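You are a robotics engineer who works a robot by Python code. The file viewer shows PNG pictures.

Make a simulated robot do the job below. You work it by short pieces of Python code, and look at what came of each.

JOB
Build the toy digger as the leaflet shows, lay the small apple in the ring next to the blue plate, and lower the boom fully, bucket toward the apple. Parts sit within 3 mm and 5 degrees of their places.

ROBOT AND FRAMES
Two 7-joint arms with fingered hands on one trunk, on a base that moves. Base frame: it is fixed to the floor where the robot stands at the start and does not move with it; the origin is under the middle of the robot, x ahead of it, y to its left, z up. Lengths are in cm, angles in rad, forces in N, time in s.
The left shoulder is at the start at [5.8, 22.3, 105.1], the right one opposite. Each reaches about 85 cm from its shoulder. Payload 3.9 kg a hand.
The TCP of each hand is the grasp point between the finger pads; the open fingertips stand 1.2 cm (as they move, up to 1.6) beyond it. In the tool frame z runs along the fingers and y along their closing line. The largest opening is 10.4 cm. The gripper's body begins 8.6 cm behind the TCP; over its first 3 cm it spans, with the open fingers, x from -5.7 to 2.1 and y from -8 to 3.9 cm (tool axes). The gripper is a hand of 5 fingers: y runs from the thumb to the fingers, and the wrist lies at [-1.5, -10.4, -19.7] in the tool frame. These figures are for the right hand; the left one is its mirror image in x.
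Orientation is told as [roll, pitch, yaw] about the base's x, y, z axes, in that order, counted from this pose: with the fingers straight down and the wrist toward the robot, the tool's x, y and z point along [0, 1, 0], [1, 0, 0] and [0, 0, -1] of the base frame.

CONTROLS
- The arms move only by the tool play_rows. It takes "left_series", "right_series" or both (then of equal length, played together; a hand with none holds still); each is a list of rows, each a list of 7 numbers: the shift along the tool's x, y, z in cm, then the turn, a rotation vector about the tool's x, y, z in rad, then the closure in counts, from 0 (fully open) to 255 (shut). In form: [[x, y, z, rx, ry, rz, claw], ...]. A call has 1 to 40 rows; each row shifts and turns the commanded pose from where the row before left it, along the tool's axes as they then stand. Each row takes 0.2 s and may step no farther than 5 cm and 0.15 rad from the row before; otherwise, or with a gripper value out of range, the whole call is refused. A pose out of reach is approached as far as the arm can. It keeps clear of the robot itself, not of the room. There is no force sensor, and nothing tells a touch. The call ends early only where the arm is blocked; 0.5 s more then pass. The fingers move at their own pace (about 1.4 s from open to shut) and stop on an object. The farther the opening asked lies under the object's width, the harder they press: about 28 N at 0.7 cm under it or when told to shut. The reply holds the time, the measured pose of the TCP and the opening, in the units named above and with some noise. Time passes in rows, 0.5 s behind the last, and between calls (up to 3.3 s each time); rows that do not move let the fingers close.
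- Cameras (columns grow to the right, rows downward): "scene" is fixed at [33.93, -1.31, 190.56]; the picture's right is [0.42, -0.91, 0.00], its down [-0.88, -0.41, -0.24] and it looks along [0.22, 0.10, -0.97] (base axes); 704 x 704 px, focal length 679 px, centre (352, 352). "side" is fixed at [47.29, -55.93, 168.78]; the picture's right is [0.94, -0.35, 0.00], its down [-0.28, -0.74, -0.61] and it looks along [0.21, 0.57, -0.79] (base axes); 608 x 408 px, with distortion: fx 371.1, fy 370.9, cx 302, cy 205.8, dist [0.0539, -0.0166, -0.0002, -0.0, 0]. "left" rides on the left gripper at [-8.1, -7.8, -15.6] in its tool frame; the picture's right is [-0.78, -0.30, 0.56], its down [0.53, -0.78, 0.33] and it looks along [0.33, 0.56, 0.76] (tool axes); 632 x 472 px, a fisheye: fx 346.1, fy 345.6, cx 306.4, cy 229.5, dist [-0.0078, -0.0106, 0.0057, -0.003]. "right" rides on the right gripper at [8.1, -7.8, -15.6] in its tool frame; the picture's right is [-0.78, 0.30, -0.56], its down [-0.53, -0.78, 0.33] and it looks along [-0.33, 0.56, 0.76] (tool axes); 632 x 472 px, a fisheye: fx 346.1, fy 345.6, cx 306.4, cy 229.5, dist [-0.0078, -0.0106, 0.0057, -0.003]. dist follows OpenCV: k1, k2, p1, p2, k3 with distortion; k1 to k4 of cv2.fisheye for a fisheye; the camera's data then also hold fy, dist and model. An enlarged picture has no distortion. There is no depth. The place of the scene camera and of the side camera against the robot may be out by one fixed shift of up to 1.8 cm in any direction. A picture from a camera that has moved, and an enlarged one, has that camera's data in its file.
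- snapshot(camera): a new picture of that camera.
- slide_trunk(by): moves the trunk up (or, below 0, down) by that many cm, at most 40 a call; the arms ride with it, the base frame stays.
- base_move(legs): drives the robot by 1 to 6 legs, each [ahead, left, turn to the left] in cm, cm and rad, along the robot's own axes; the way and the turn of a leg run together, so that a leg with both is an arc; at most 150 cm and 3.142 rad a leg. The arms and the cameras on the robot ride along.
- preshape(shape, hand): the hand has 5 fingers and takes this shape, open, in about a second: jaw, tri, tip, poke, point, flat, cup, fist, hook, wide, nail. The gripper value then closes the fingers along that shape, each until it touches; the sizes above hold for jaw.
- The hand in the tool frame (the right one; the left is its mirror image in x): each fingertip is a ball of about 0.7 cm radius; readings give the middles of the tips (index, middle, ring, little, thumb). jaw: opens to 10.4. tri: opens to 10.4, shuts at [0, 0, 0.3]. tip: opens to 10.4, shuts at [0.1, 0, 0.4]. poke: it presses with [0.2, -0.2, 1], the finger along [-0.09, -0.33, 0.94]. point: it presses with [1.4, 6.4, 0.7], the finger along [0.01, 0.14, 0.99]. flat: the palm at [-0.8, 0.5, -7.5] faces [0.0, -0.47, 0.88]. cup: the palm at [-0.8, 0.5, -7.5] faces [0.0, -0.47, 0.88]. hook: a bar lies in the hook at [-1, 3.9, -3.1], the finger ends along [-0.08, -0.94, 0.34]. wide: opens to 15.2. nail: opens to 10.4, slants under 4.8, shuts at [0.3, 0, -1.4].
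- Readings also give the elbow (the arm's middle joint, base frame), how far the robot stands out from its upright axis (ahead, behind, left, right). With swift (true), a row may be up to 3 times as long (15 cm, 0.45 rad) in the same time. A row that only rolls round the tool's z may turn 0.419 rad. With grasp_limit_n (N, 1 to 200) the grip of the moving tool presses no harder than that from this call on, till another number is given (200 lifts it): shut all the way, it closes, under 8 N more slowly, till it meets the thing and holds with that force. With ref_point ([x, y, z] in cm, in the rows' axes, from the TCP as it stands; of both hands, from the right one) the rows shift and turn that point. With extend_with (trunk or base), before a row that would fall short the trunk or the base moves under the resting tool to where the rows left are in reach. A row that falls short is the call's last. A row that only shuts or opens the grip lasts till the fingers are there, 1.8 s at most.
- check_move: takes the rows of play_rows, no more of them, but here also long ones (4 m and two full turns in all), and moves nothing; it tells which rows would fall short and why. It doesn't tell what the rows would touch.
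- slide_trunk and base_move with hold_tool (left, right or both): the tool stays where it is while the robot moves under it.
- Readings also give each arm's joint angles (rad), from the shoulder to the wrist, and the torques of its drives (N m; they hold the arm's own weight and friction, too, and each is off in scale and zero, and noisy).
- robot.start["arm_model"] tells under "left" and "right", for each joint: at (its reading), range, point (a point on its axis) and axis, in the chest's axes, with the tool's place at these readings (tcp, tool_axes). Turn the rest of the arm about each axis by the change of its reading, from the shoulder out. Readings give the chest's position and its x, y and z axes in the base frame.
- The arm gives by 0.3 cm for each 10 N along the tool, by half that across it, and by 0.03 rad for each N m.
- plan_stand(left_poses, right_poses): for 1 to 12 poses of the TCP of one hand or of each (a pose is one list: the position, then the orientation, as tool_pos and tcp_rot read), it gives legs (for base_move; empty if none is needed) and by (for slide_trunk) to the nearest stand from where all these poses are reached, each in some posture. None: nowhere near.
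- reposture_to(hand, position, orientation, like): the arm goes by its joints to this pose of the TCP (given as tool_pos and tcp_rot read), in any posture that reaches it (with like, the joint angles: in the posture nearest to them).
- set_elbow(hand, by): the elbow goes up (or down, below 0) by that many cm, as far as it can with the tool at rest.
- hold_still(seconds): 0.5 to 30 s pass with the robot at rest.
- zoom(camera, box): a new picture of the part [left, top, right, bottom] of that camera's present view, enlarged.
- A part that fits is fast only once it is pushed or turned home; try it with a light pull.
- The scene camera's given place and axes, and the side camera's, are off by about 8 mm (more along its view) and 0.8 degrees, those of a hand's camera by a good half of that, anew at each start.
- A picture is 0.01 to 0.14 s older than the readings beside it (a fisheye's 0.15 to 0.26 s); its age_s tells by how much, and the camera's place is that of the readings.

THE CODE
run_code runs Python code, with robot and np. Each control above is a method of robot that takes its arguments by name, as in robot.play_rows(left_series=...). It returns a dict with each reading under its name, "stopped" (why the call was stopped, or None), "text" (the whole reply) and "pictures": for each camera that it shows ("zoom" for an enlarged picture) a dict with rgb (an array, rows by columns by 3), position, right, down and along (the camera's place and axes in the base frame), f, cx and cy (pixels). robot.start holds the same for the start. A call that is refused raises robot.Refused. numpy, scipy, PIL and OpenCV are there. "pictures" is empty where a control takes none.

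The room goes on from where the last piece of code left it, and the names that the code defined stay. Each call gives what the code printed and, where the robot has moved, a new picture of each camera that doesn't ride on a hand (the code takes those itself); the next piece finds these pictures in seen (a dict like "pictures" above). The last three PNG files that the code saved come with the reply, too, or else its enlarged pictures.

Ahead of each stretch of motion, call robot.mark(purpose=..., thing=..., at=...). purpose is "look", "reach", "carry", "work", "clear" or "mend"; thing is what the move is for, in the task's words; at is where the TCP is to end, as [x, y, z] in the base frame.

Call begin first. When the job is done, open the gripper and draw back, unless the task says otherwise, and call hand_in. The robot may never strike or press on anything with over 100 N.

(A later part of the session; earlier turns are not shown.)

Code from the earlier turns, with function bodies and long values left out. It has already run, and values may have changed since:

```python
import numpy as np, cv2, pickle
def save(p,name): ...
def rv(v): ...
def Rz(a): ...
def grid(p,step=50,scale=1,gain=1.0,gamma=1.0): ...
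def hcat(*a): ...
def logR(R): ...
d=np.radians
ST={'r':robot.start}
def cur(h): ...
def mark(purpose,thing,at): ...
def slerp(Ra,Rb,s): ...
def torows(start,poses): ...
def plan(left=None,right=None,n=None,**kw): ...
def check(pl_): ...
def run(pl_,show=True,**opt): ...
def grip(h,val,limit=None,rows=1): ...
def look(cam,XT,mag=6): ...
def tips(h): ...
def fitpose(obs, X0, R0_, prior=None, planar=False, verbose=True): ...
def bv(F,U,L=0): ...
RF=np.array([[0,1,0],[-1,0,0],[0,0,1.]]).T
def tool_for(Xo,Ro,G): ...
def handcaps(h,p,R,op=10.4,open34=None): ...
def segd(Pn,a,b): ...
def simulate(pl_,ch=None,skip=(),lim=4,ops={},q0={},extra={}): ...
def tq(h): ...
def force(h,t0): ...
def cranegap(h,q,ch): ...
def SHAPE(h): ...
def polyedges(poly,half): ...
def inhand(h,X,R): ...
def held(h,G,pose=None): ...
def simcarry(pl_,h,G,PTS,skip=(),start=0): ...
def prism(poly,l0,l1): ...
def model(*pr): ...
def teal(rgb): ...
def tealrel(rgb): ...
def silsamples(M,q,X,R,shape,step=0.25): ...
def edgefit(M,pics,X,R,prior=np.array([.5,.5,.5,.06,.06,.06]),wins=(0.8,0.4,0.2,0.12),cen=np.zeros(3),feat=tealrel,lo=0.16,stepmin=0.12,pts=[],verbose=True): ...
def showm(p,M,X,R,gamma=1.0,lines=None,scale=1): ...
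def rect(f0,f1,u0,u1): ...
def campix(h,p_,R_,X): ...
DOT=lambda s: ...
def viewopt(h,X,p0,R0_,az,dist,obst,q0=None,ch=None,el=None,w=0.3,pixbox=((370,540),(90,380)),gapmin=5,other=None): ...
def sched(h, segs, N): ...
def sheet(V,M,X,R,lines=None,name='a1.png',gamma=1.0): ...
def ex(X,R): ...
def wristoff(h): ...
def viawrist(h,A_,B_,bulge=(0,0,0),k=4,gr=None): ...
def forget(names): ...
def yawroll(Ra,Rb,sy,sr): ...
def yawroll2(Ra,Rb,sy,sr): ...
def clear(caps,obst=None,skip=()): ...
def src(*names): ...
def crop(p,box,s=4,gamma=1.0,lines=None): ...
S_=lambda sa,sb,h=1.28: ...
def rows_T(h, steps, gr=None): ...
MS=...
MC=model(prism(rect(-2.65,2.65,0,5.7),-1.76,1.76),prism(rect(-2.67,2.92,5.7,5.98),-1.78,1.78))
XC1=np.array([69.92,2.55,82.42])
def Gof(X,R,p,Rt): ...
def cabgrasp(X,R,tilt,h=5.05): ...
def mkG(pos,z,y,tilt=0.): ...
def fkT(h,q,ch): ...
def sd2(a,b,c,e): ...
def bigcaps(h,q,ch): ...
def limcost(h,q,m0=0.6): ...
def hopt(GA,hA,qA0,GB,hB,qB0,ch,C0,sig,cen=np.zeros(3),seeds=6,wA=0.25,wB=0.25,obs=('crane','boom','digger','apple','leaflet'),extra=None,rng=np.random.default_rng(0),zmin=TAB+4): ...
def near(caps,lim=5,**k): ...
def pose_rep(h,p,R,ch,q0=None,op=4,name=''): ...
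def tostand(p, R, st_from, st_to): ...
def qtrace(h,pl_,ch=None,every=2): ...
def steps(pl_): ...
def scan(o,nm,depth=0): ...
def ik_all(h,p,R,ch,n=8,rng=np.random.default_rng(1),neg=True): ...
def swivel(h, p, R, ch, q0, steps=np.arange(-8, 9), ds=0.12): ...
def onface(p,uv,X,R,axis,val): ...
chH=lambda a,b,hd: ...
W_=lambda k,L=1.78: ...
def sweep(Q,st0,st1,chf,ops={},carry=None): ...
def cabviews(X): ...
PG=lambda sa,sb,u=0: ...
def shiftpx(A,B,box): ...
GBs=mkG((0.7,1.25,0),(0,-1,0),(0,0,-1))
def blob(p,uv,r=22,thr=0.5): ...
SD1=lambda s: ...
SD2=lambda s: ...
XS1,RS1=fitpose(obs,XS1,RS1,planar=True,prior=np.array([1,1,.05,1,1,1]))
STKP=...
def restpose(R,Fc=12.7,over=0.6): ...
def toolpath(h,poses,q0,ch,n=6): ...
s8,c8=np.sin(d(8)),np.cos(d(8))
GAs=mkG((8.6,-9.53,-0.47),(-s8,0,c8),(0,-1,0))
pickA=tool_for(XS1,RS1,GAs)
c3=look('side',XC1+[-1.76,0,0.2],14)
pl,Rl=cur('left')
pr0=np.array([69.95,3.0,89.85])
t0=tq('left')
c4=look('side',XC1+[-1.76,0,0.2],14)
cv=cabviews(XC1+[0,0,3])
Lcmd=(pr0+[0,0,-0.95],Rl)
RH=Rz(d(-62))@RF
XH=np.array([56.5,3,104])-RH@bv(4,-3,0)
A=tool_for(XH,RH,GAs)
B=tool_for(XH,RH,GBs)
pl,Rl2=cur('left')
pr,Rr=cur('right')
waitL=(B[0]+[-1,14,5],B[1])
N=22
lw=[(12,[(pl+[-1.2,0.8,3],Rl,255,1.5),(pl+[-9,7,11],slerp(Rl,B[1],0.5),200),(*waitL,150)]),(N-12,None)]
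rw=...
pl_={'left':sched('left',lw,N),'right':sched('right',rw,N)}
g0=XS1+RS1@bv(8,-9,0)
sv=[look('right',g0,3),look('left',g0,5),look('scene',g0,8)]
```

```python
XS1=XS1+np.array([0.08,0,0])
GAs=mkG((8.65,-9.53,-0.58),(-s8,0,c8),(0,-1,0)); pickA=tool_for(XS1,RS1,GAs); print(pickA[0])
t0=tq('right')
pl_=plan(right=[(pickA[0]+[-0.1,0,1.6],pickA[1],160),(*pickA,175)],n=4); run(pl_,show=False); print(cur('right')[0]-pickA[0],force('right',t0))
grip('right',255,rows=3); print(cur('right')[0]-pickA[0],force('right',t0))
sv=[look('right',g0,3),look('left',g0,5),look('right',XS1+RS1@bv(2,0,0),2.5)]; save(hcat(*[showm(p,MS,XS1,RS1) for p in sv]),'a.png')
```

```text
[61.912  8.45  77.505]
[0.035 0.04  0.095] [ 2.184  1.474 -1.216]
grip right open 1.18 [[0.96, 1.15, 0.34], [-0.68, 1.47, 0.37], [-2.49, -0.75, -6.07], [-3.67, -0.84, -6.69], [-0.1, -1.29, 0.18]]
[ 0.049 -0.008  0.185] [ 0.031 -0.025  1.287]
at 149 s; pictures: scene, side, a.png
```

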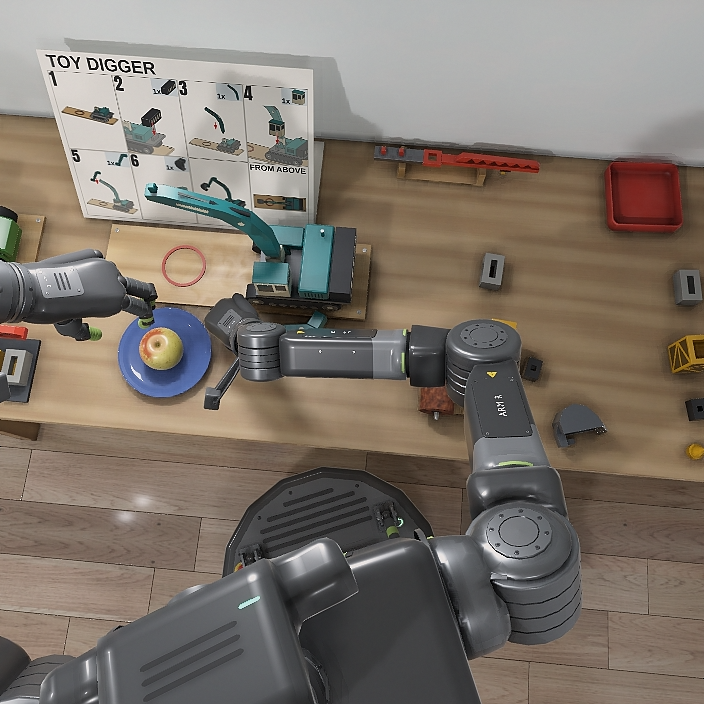

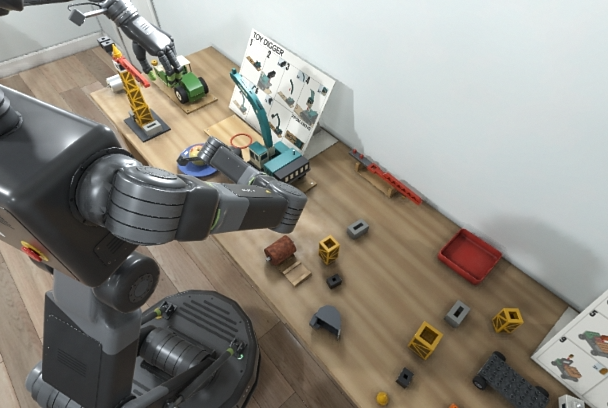

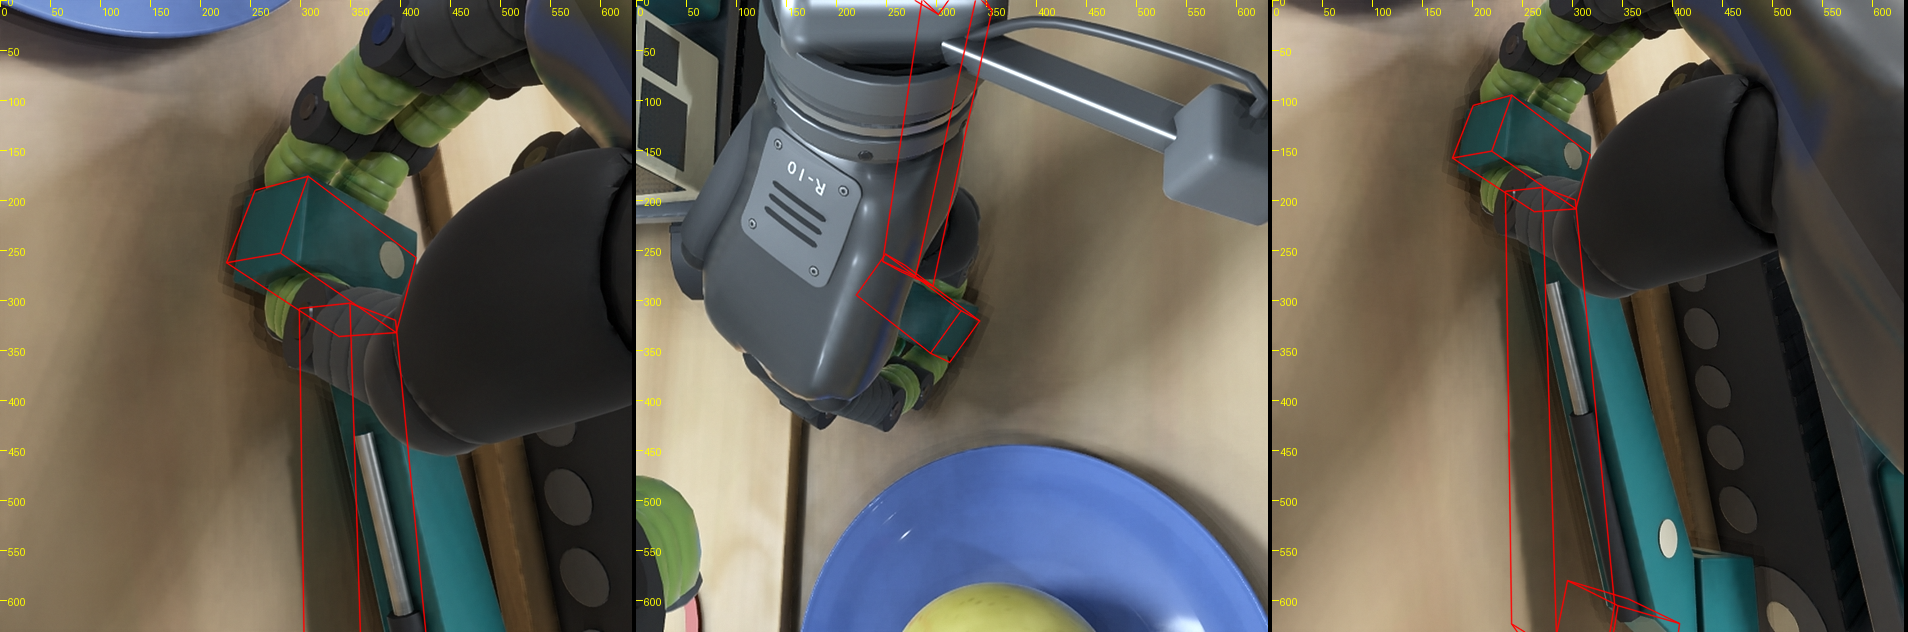

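```python
s2=look('scene',XS1+[2,0,1],8); s3=look('right',XS1+[2,1,1],3)
save(hcat(crop(sv[0],(200,150,450,330),3,gamma=0.6),grid(s3,gamma=0.7)),'a.png'); save(grid(s2),'b.png')
```

```text
at 149 s; pictures: a.png, b.png
```

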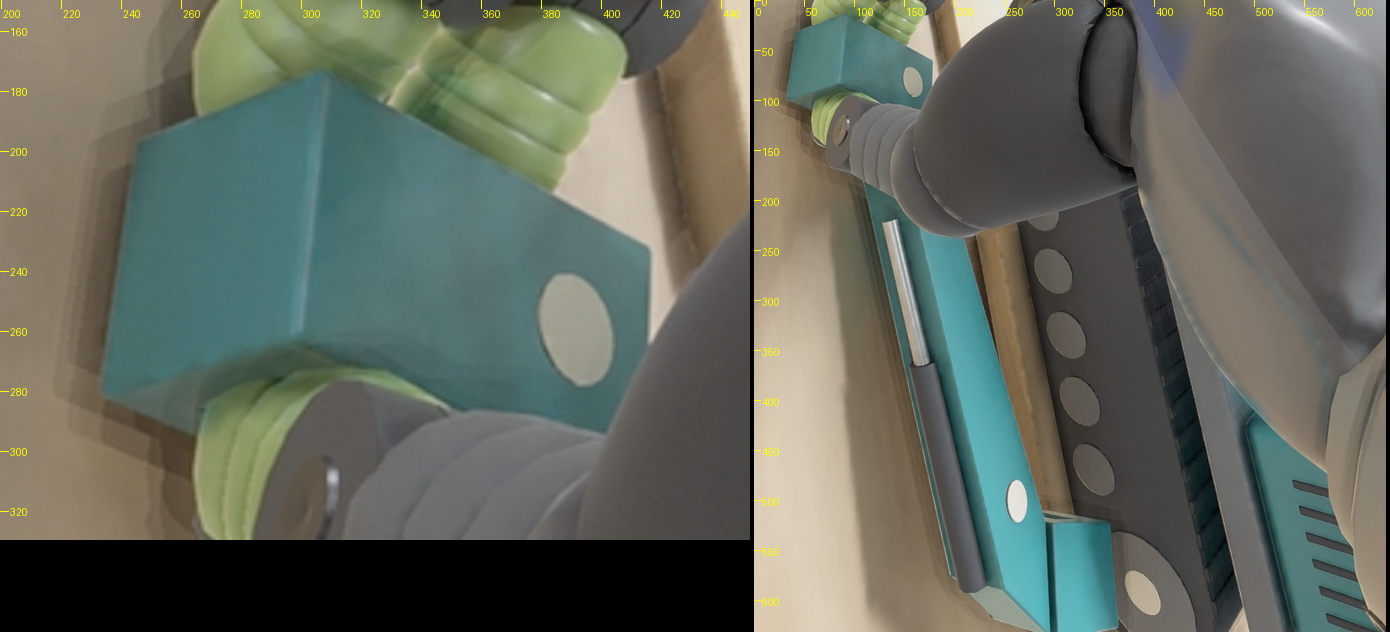

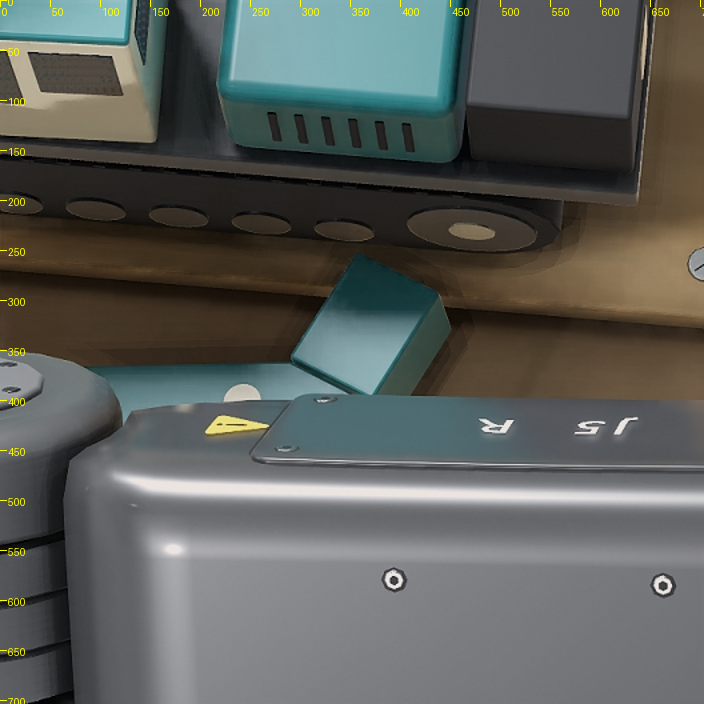

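```python
obs=[(sv[0],bv(9.87,-10.45,-.92),(307,172.5)),(sv[0],bv(9.87,-8.62,-.92),(298.5,264)),(sv[0],bv(6.32,-10.45,-.92),(416.5,232)),(sv[0],bv(9.87,-8.62,.92),(233,281)),(sv[0],bv(9.87,-10.45,.92),(245,196.5)),(sv[0],SD1(-1),(391.5,259.5)),
 (s3,SD2(-1),(263,501)),(s2,bv(-1.37,0,-.92),(360,253)),(s2,bv(-1.37,2,-.92),(439,292)),(s2,bv(1.37,0,-.92),(291,358)),(s2,bv(-1.37,2,.92),(451,326))]
Xf,Rf=fitpose(obs,XS1,RS1,prior=np.array([5,5,5,.5,.5,.5])); print(Xf,np.degrees(logR(Rf@RS1.T)),'in tool axes',cur('right')[1].T@np.degrees(logR(Rf@RS1.T)))
Gs=inhand('right',Xf,Rf); print('TCP in stick',(Rf.T@(cur('right')[0]-Xf))[[0,2,1]],'tips',[(Rf.T@(t-Xf))[[0,2,1]].round(2) for t in tips('right')[[0,1,4]]])
Pw=Xf+STKP@Rf.T; print(Pw.min(0),Pw.max(0))
save(hcat(*[showm(p,MS,Xf,Rf) for p in (sv[0],s3,s2)]),'a.png')
```

```text
resid cm [('right', 0.15), ('right', 0.02), ('right', 0.01), ('right', 0.1), ('right', 0.11), ('right', 0.03), ('right', 0.24), ('scene', 0.07), ('scene', 0.05), ('scene', 0.08), ('scene', 0.08)]
sd [0.053 0.03  0.14  0.014 0.018 0.009]
[65.934 -3.773 77.901] [-4.053  4.969 12.186] in tool axes [  4.381   1.632 -12.952]
TCP in stick [ 8.549 -9.578 -0.446] tips [array([  9.17, -10.94,  -0.08]), array([  7.52, -10.88,  -0.35]), array([ 8.69, -8.31, -0.15])]
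[60.265 -6.222 76.152] [67.259  9.806 79.078]
at 149 s; pictures: a.png
```

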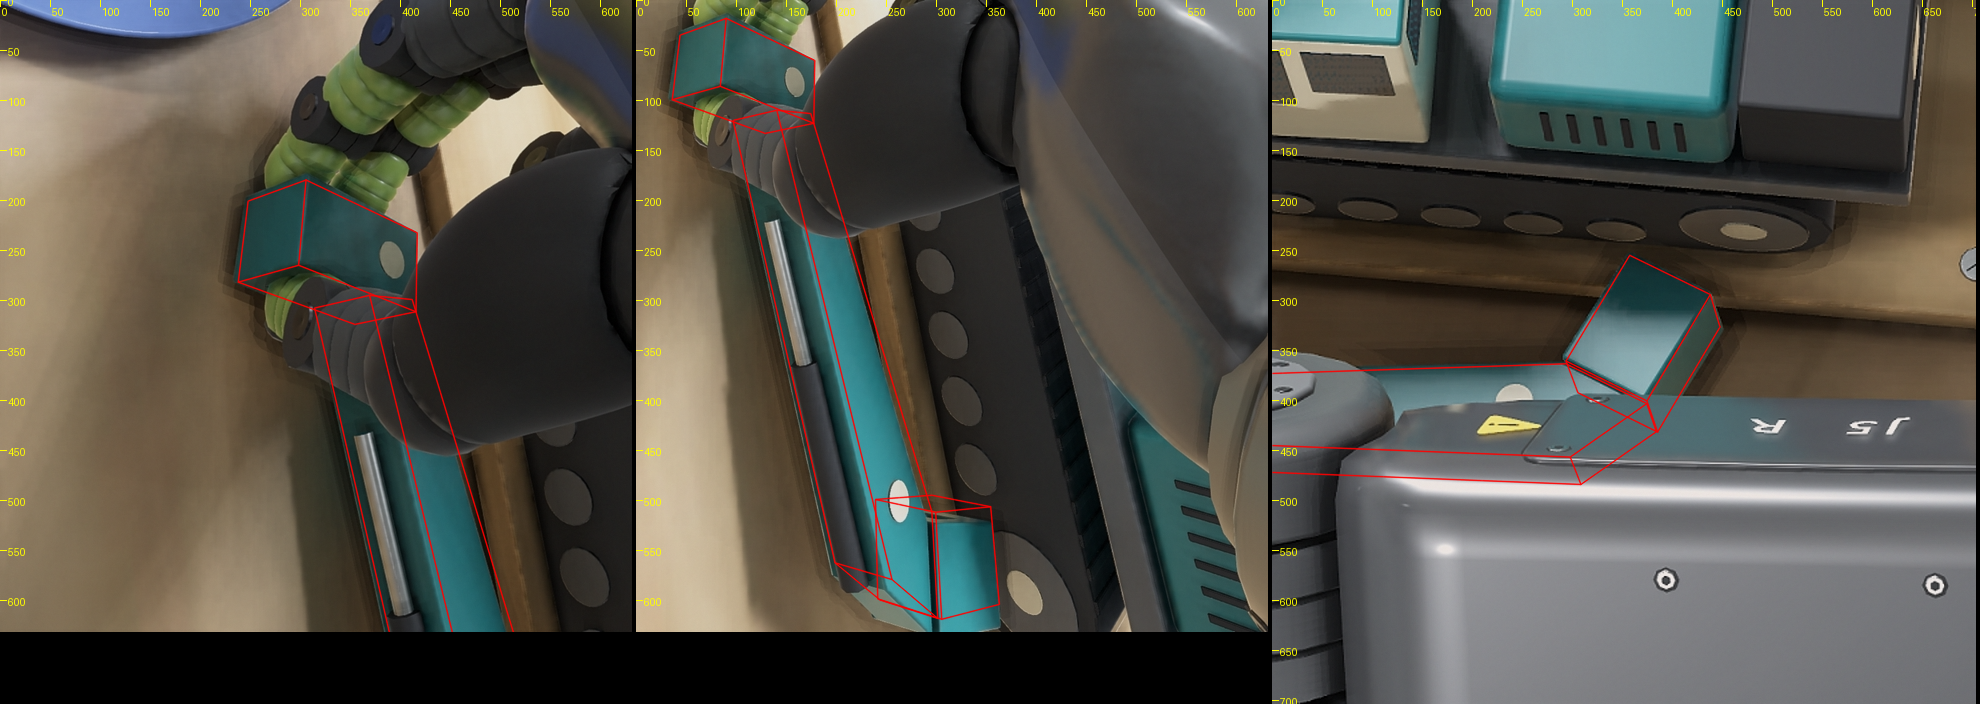

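```python
A=tool_for(XH,RH,Gs); pr,Rr=cur('right'); pl,Rl=cur('left'); print(A[0],np.degrees(np.linalg.norm(logR(A[1]@Rr.T))))
preB=(B[0]+[0,0,5],B[1])
N=20
rw=[(N,[(pr+[-2.2,0,3],Rr,255,1.6),(pr+[-5,-1,11],slerp(Rr,A[1],0.22),255),(*A,255)])]
lw=[(9,None),(N-9,[(*preB,150)])]
pl_={'left':sched('left',lw,N),'right':sched('right',rw,N)}
Q=simulate(pl_,ops={'right':1.3}); simcarry(pl_,'right',Gs,STKP); steps(pl_); check(pl_)
def loadvs(pl_,h,G,PTS,other,op):
    w=(99,)
    for i,(p,R,g) in enumerate(pl_[h][1]):
        po,Ro=pl_[other][1][i][:2] if other in pl_ else cur(other); Pw=p+R@G[0]+PTS@(R@G[1]).T
        m=min((segd(Pw,a,b).min()-r,n,i) for n,a,b,r in handcaps(other,po,Ro,op)); w=min(w,m)
    print('load vs',other,round(w[0],1),w[1:])
loadvs(pl_,'right',Gs,STKP,'left',4.3)
```

```text
[60.726  4.741 97.422] 140.6704155728869
sim left 20 rows err 0.00 margin 0.55 [ 1.62  0.53 -1.35  1.96  1.72 -1.14 -0.03] elbow [ 34.  36. 126.]
sim right 20 rows err 0.00 margin 0.64 [ 1.06  0.6  -1.24  1.4   2.02 -1.32  2.02] elbow [ 59. -36. 111.]
  near: {('right', 'digger'): (2.8, 'little', 0), ('right', 'cab'): (2.6, 'palm', 0), ('right', 'table'): (0.9, 'indextip', 0)} arm-arm (np.float64(-0.2), 'middletip', 'cam', 7)
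  load near: {'digger': (1.3, 0), 'cw': (3.7, 0), 'table': (0.9, 0), 'other': (3.2, 19)}
left 20 max step 1.54 cm 0.000 rad
right 20 max step 2.42 cm 0.146 rad
every row is in reach
left fingertips at the last pose, as now bent (base frame): [[51.2, 17.6, 112.9], [52.3, 18.9, 112.9], [50.8, 22.4, 118.8], [51.5, 23.3, 119.5], [47.5, 22.0, 113.0]]
right fingertips at the last pose, as now bent (base frame): [[55.3, 26.4, 95.9], [54.5, 24.9, 95.9], [59.2, 20.5, 98.9], [59.2, 19.3, 99.3], [55.1, 25.9, 98.6]]
load vs left 3.2 ('indextip', 19)
at 149 s; pictures: scene, side
```

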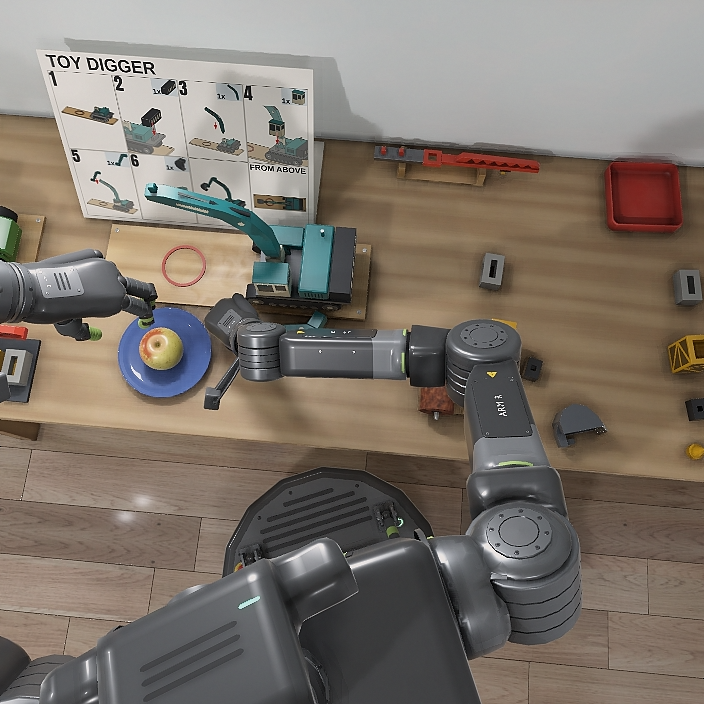

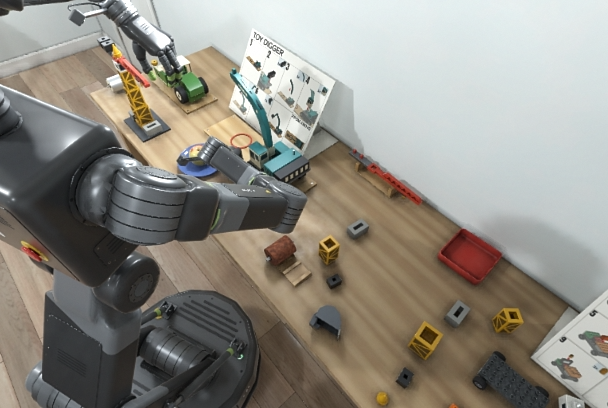

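```python
N=21
rw=[(N,[(pr+[-2.0,-0.3,2.6],Rr,255,1.7),(pr+[-3.8,-4,6.5],slerp(Rr,A[1],0.2),255),(np.array([58.5,1.5,88.5]),slerp(Rr,A[1],0.52),255),(*A,255)])]
lw=[(11,None),(N-11,[(*preB,150)])]
pl_={'left':sched('left',lw,N),'right':sched('right',rw,N)}
Q=simulate(pl_,ops={'right':1.3}); simcarry(pl_,'right',Gs,STKP); steps(pl_); loadvs(pl_,'right',Gs,STKP,'left',4.3); print(robot.check_move(**{h+'_series':torows(*pl_[h]) for h in pl_})['text'][:200])
```

```text
sim left 21 rows err 0.00 margin 0.55 [ 1.62  0.53 -1.35  1.96  1.72 -1.13 -0.03] elbow [ 34.  36. 126.]
sim right 21 rows err 0.00 margin 0.63 [ 1.05  0.59 -1.22  1.4   2.01 -1.33  2.03] elbow [ 59. -36. 111.]
  near: {('right', 'digger'): (2.7, 'little', 0), ('right', 'cab'): (2.2, 'palm', 8), ('right', 'table'): (0.8, 'indextip', 0)} arm-arm (np.float64(5.2), 'indextip', 'cam', 7)
  load near: {'digger': (1.2, 0), 'cw': (3.7, 1), 'table': (0.8, 0), 'other': (3.2, 20)}
left 21 max step 1.73 cm 0.000 rad
right 21 max step 1.80 cm 0.138 rad
load vs left 3.2 ('indextip', 20)
every row is in reach
left fingertips at the last pose, as now bent (base frame): [[51.2, 17.6, 112.9], [52.3, 18.9, 112.9], [50.8, 22.5, 118.8], [51.5, 23.4, 119.5], [47.5, 22.1, 113.0]]
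right finger
at 149 s; pictures: scene, side
```

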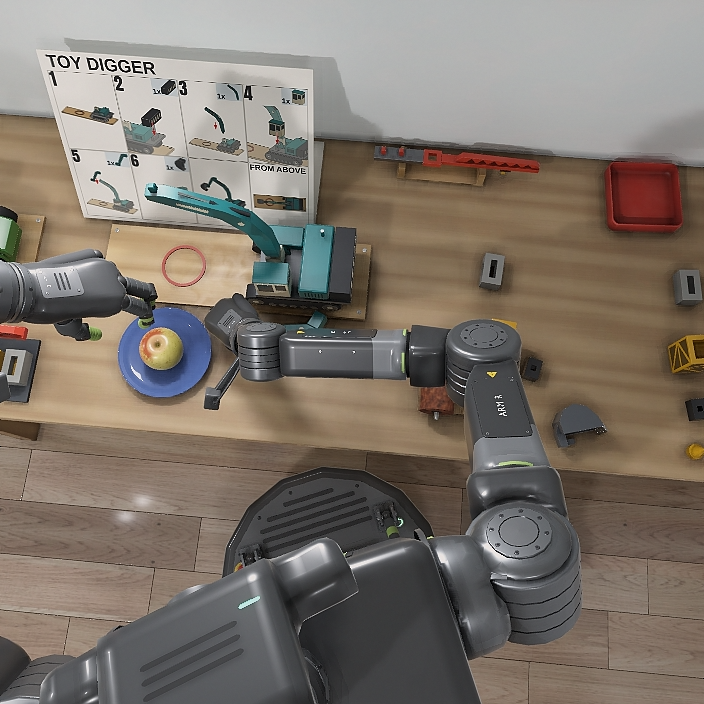

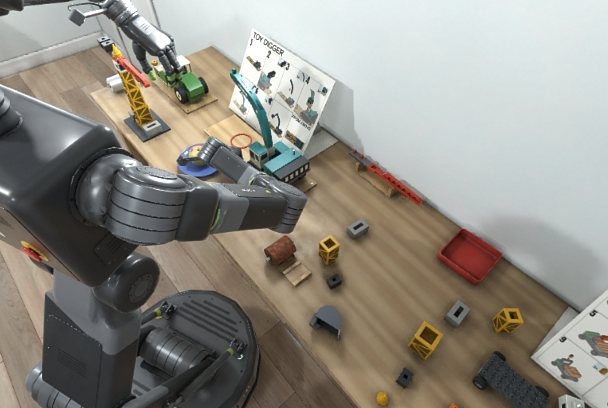

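```python
mark('carry','stick',A[0]); run(pl_)
def stickviews(X,R,m=(4,-3.5,0),mags=(2.2,2,5,6)):
    c=X+R@bv(*m); return [look(k,c,g) for k,g in zip(('left','right','scene','side'),mags)]
Xe,Re=held('right',Gs); sv=stickviews(Xe,Re); sheet(sv,MS,Xe,Re); print(ST['r']['right_fingertips'])
```

```text
t 154.7 base [20.246 -9.986  0.391] chest [ 17.514 -10.812 124.72 ]
  left [ 53.567   1.543 113.5  ] y [ 0.467 -0.884  0.   ] z [ 0.  0. -1.] open 4.13 q [ 1.93  0.55 -1.7   1.97  1.93 -0.87 -0.1 ]
  right [60.721  4.635 97.36 ] y [-0.133 -0.187 -0.973] z [-0.619  0.783 -0.066] open 1.17 q [ 0.72  0.38 -0.61  1.42  1.57 -1.7   2.11]
  miss left [-0.02   0.092  0.25 ] [ 0.     0.    -0.002]
  miss right [-0.005 -0.107 -0.062] [ 0.006  0.    -0.001]
[[0.89, 1.11, 0.4], [-0.68, 1.43, 0.32], [-2.58, -0.42, -6.62], [-3.68, -0.49, -7.07], [-0.17, -1.09, 0.06]]
at 155 s; pictures: scene, side, a1.png
```

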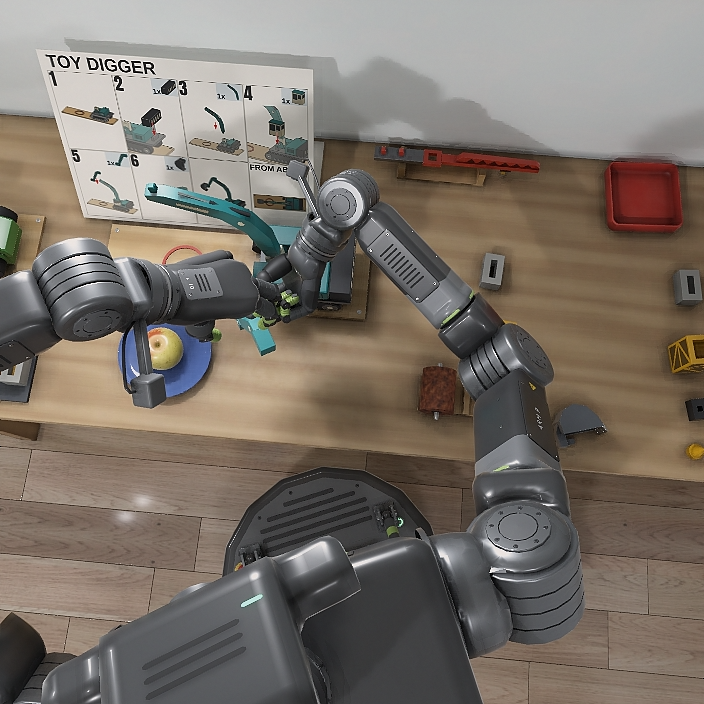

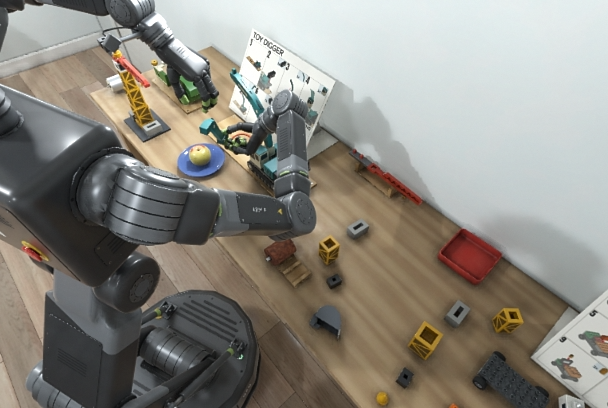

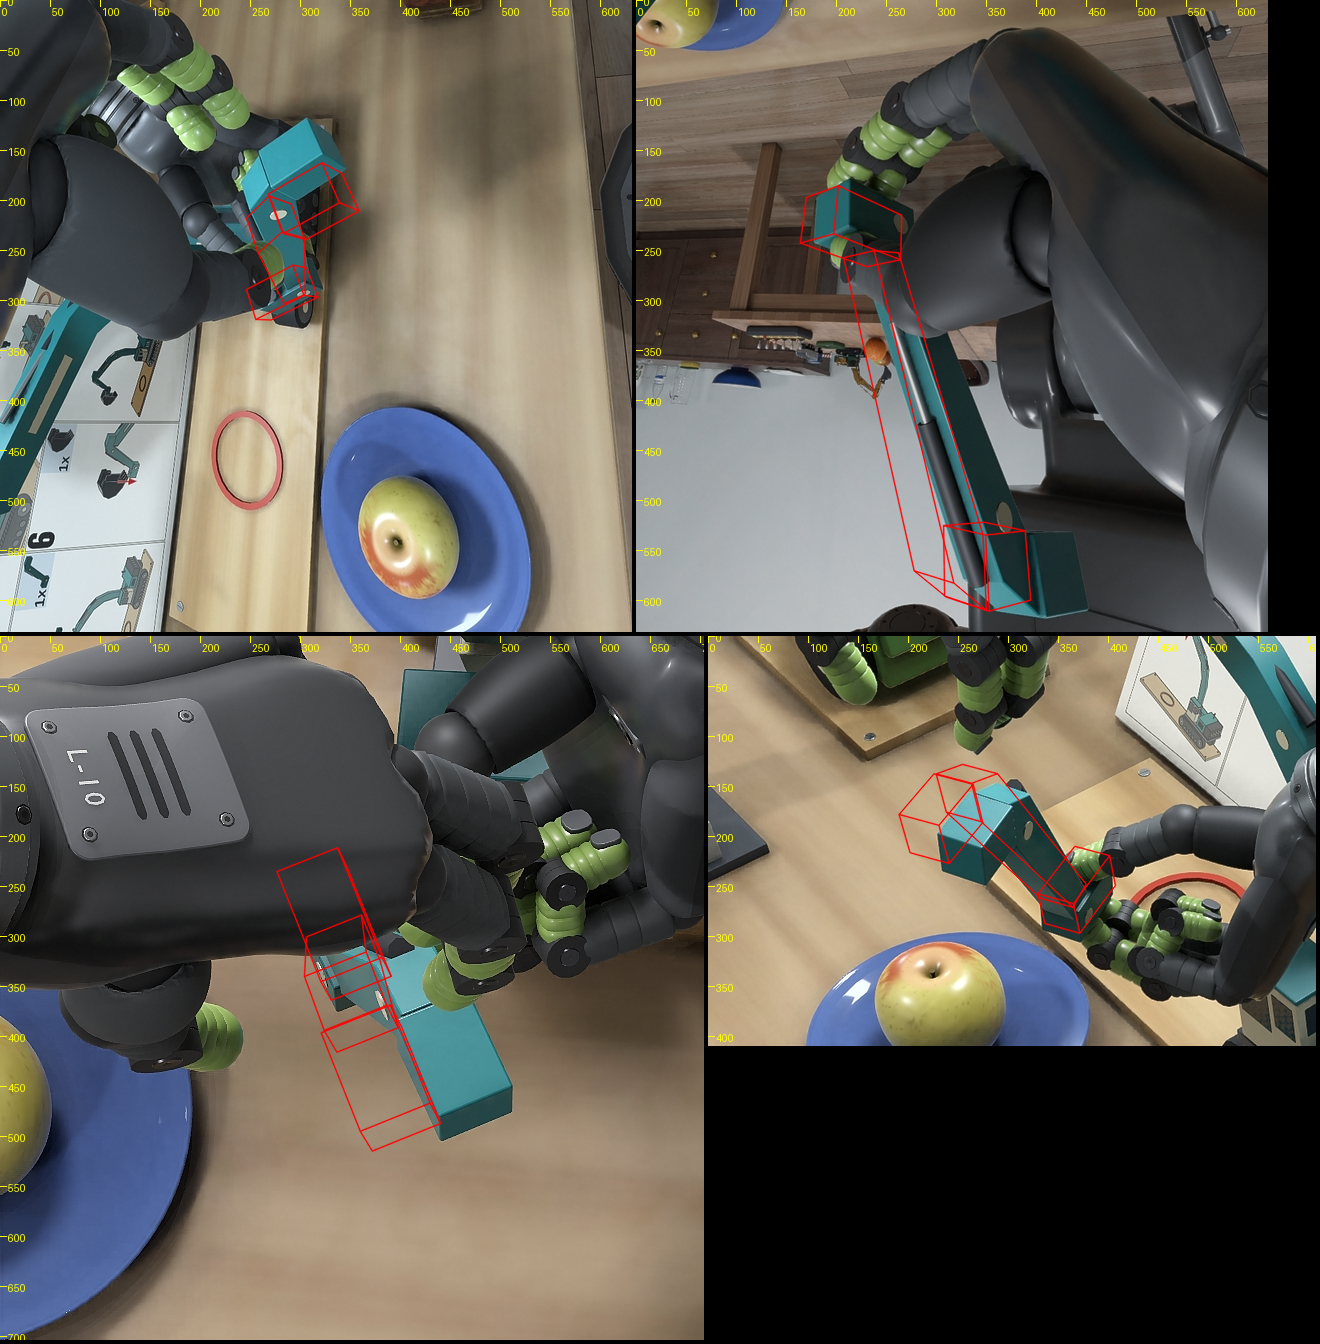

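```python
L_,R2_,S_c,D_=sv
obs=[(S_c,bv(-1.37,2,.92),(437,480)),(S_c,bv(-1.37,2,-.92),(512,450)),(S_c,bv(-1.37,0,.92),(443,504)),(S_c,bv(-1.37,0,-.92),(512,476)),(S_c,bv(1.37,2,.92),(398,384)),(S_c,SD2(1),(382,367)),
(L_,SD2(1),blob(L_,(278,215),12)),(L_,bv(-1.37,2,-.92),(305,118)),(L_,bv(-1.37,2,.92),(331,153)),(L_,bv(-1.37,0,.92),(346,169)),(L_,bv(1.37,2,.92),(277,180)),
(D_,SD2(-1),(320,194)),(D_,bv(-1.37,2,.92),(230,198)),(D_,bv(-1.37,0,-.92),(272,249)),(D_,bv(-1.37,0,.92),(235,237)),(R2_,SD1(-1),(264,224)),(R2_,SD2(-1),(368,517))]
Xf,Rf=fitpose(obs,Xe,Re,prior=np.array([5,5,5,.5,.5,.5])); print(Xf-Xe,np.degrees(logR(Re.T@Rf)))
Xf,Rf=edgefit(MS,sv,Xf,Rf,cen=bv(4,-3.5,0),pts=obs,wins=(0.3,0.15)); print(Xf-Xe,np.degrees(logR(Re.T@Rf)))
print('tips',[(Rf.T@(t-Xf))[[0,2,1]].round(2) for t in tips('right')[[0,1,4]]])
sheet(sv,MS,Xf,Rf)
```

```text
resid cm [('scene', 0.14), ('scene', 0.04), ('scene', 0.05), ('scene', 0.02), ('scene', 0.05), ('scene', 0.09), ('left', 0.2), ('left', 0.37), ('left', 0.1), ('left', 0.18), ('left', 0.31), ('side', 0.03), ('side', 0.03), ('side', 0.17), ('side', 0.11), ('right', 0.08), ('right', 0.1)]
sd [0.021 0.017 0.029 0.007 0.01  0.009]
[ 0.476 -1.714 -0.167] [ 6.485 -0.139  2.071]
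fit shift [-0.074  0.021  0.045] turn deg [ 0.284  1.06  -0.094] [('left', 118, 0.05), ('right', 136, 0.035), ('scene', 81, 0.032), ('side', 112, 0.063)]
   sd [0.007 0.006 0.01 ] [0.153 0.147 0.229]
[ 0.463 -1.704 -0.074] [7.246 0.643 1.924]
tips [array([  9.64, -10.82,  -0.  ]), array([  8.07, -10.75,  -0.3 ]), array([ 9.11, -8.41,  0.06])]
at 155 s; pictures: a1.png
```

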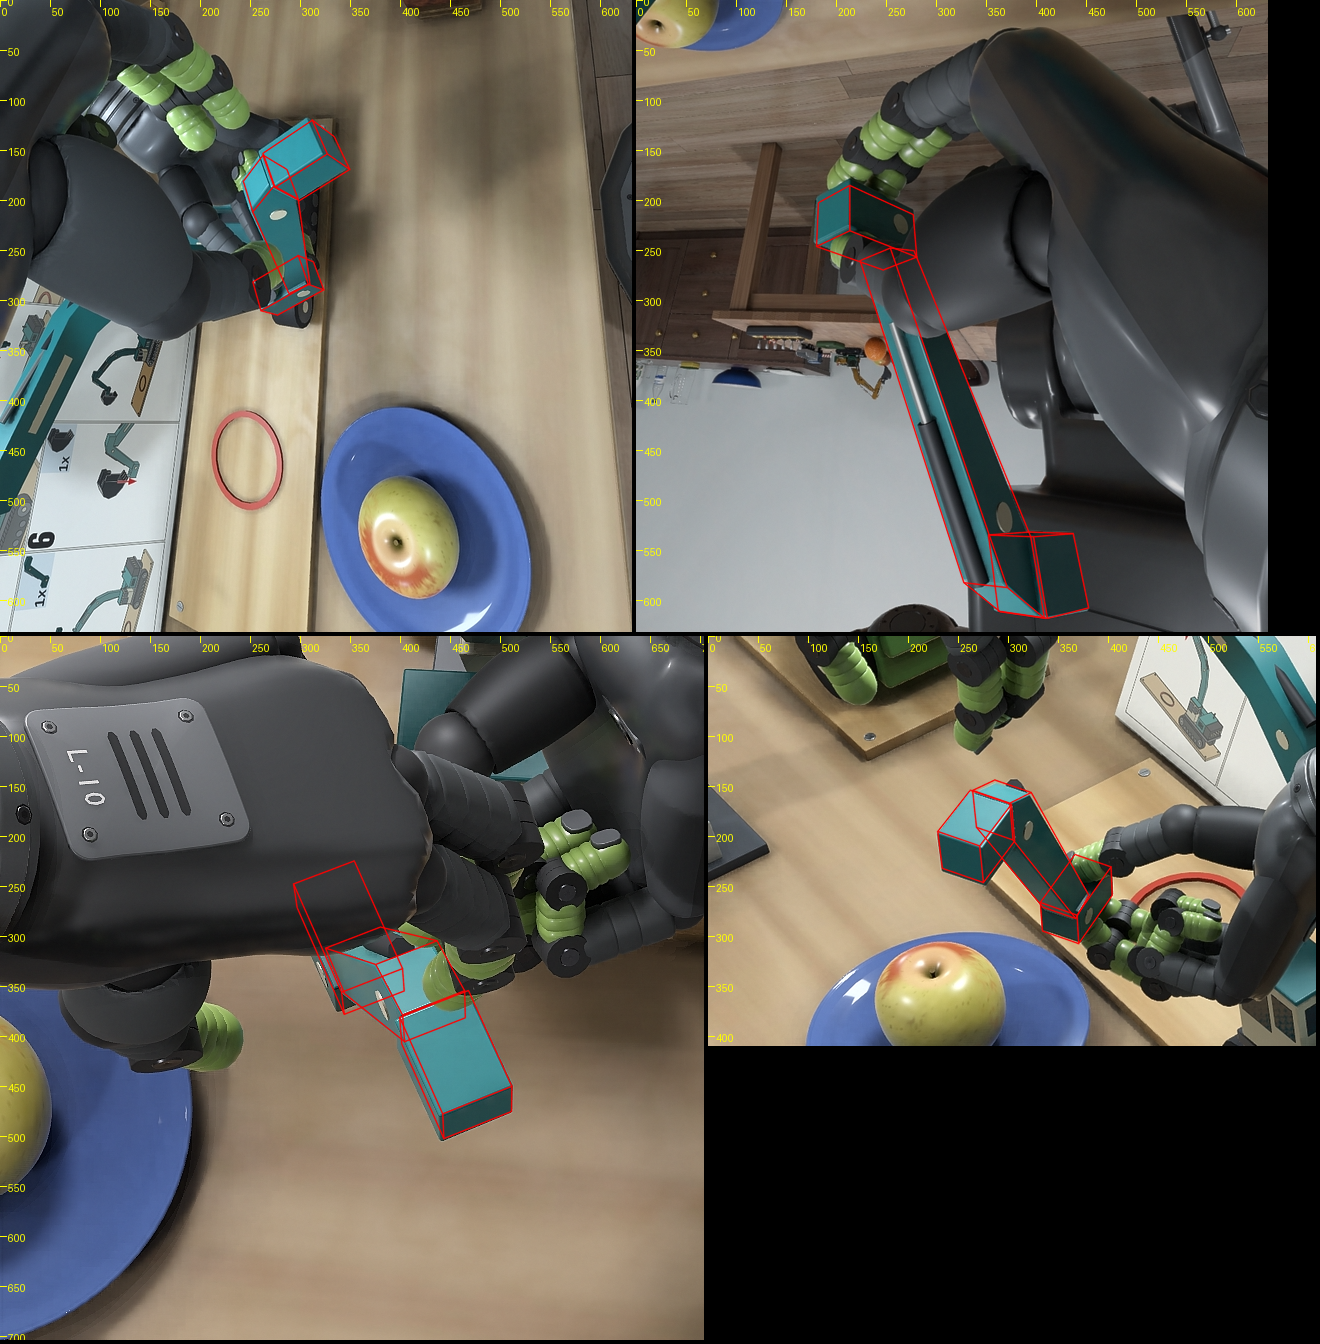

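```python
Gs=inhand('right',Xf,Rf)
GBs=mkG((0.3,1.35,0),(0,-1,0),(0,0,-1)); B=tool_for(Xf,Rf,GBs)
pl_=plan(left=[(B[0]+Rf[:,2]*3.0,B[1],150),(*B,150)],n=7); simulate(pl_,ops={'right':1.2}); steps(pl_)
Pw=Xf+STKP@Rf.T; print([round(min(segd(Pw,a,b).min()-r for n,a,b,r in handcaps('left',p,R,4.2)),1) for p,R,g in pl_['left'][1]])
mark('reach','stick',B[0]); run(pl_)
Xe,Re=held('right',Gs); sv=stickviews(Xe,Re,(1,0,0),(3,3,7,8)); sheet(sv,MS,Xe,Re)
print('left tips',[(Re.T@(t-Xe))[[0,2,1]].round(2) for t in tips('left')[[0,1,4]]])
```

```text
sim left 7 rows err 0.00 margin 0.56 [ 1.64  0.41 -1.51  1.93  1.62 -1.12  0.1 ] elbow [ 37.  33. 127.]
  near: {} arm-arm (np.float64(8.0), 'middletip', 'little', 6)
left 7 max step 1.12 cm 0.035 rad
[np.float64(2.8), np.float64(2.2), np.float64(1.5), np.float64(1.0), np.float64(1.2), np.float64(1.1), np.float64(1.1)]
t 156.5 base [20.246 -9.986  0.391] chest [ 17.525 -10.838 124.72 ]
  left [ 53.721  -0.874 107.96 ] y [ 0.496 -0.858 -0.134] z [-0.075  0.111 -0.991] open 4.13 q [ 1.91  0.39 -1.8   1.93  1.8  -0.86  0.06]
  right [60.733  4.609 97.36 ] y [-0.133 -0.187 -0.973] z [-0.62   0.782 -0.065] open 1.17 q [ 0.72  0.38 -0.61  1.42  1.57 -1.7   2.11]
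  miss left [-0.06  -0.128 -0.219] [0.    0.003 0.003]
left tips [array([-0.72,  0.77, -2.88]), array([ 0.88,  0.7 , -2.77]), array([0.15, 0.82, 2.84])]
at 157 s; pictures: scene, side, a1.png
```

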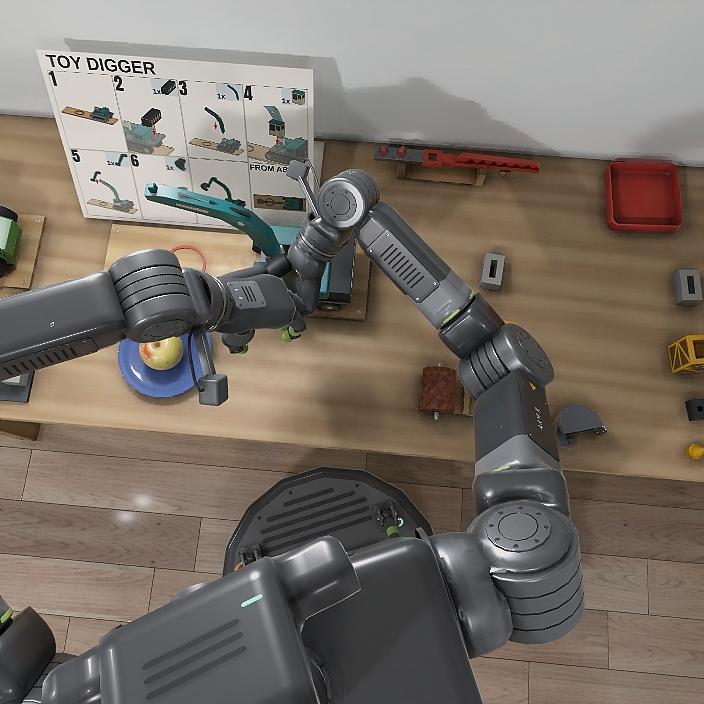

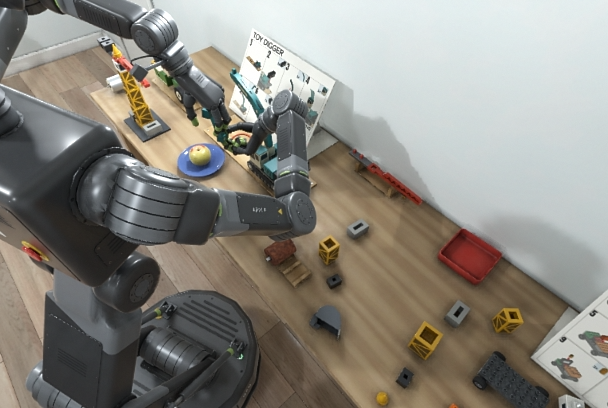

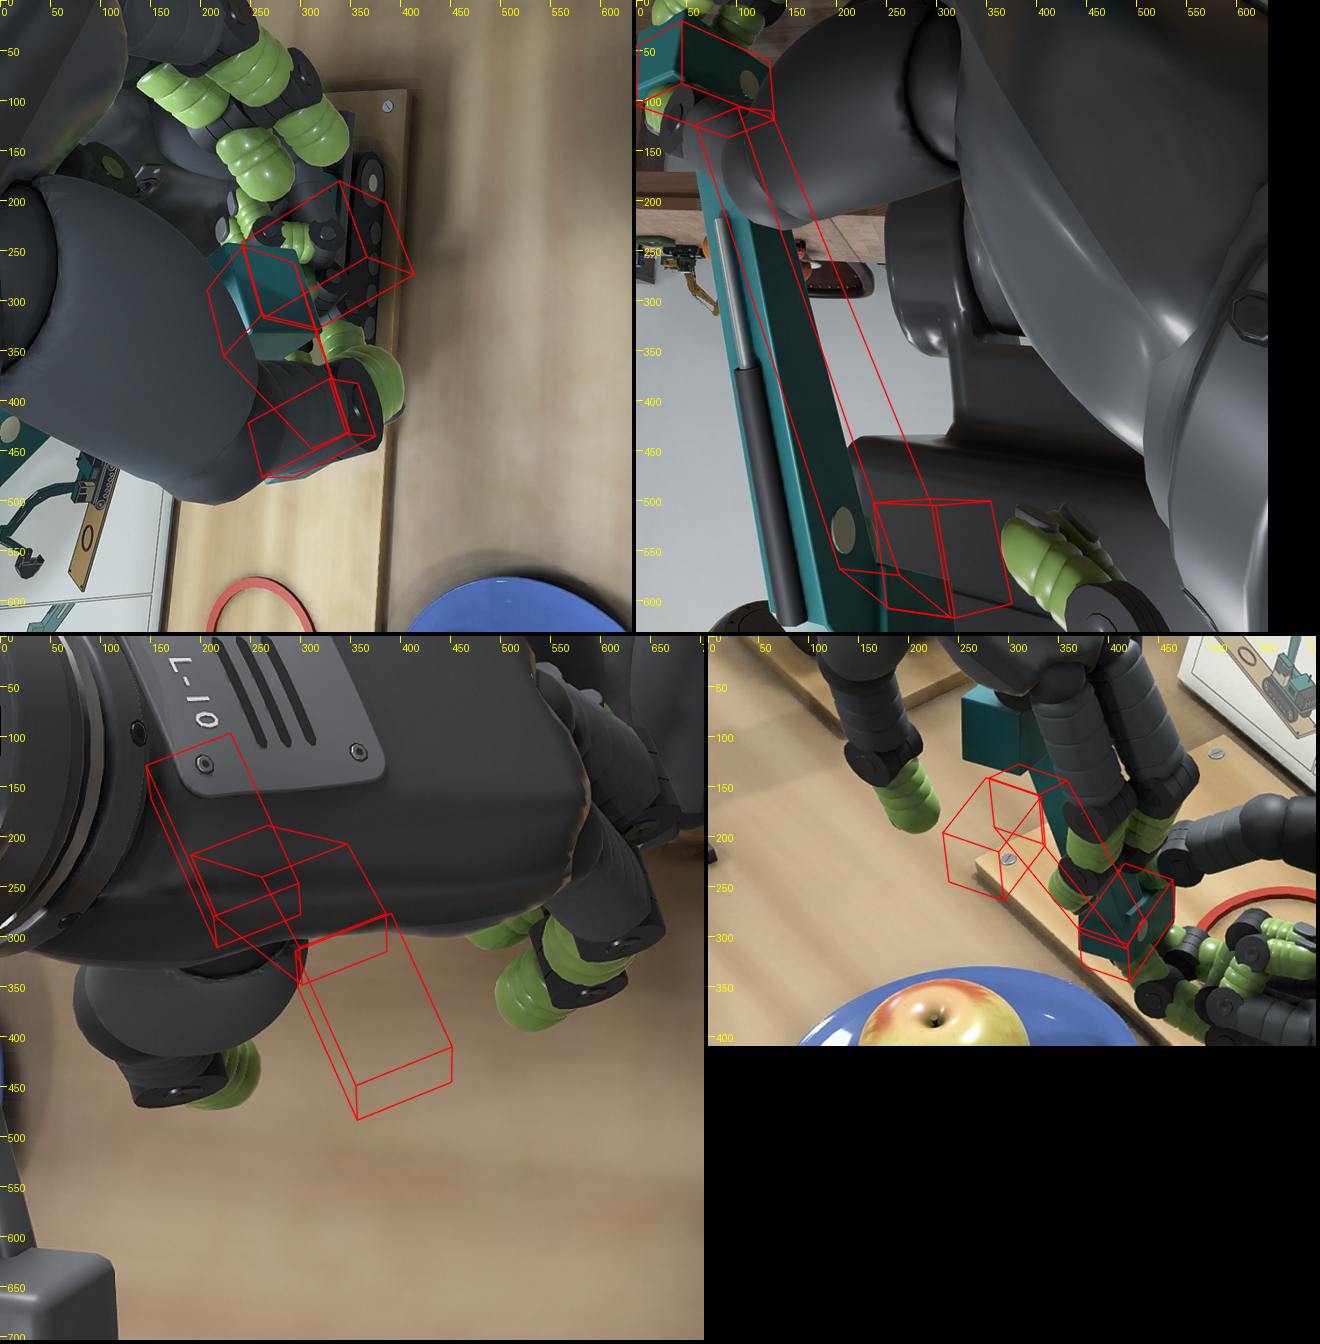

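```python
print(ST['r']['right_fingertips'],ST['r']['right_opening'])
piv=Xe+Re@bv(9,-9.6,0); Rg=Re@rv([0,d(20),0]); Xg=piv-Rg@bv(9,-9.6,0)
sv=stickviews(Xg,Rg,(4,-3.5,0),(2.5,2,5,6)); sheet(sv,MS,Xg,Rg)
```

```text
[[0.8, 1.28, 0.47], [-1.13, 1.12, 0.34], [-2.58, -0.42, -6.62], [-3.68, -0.49, -7.07], [0.19, -1.17, 0.21]] 1.17
at 157 s; pictures: a1.png
```

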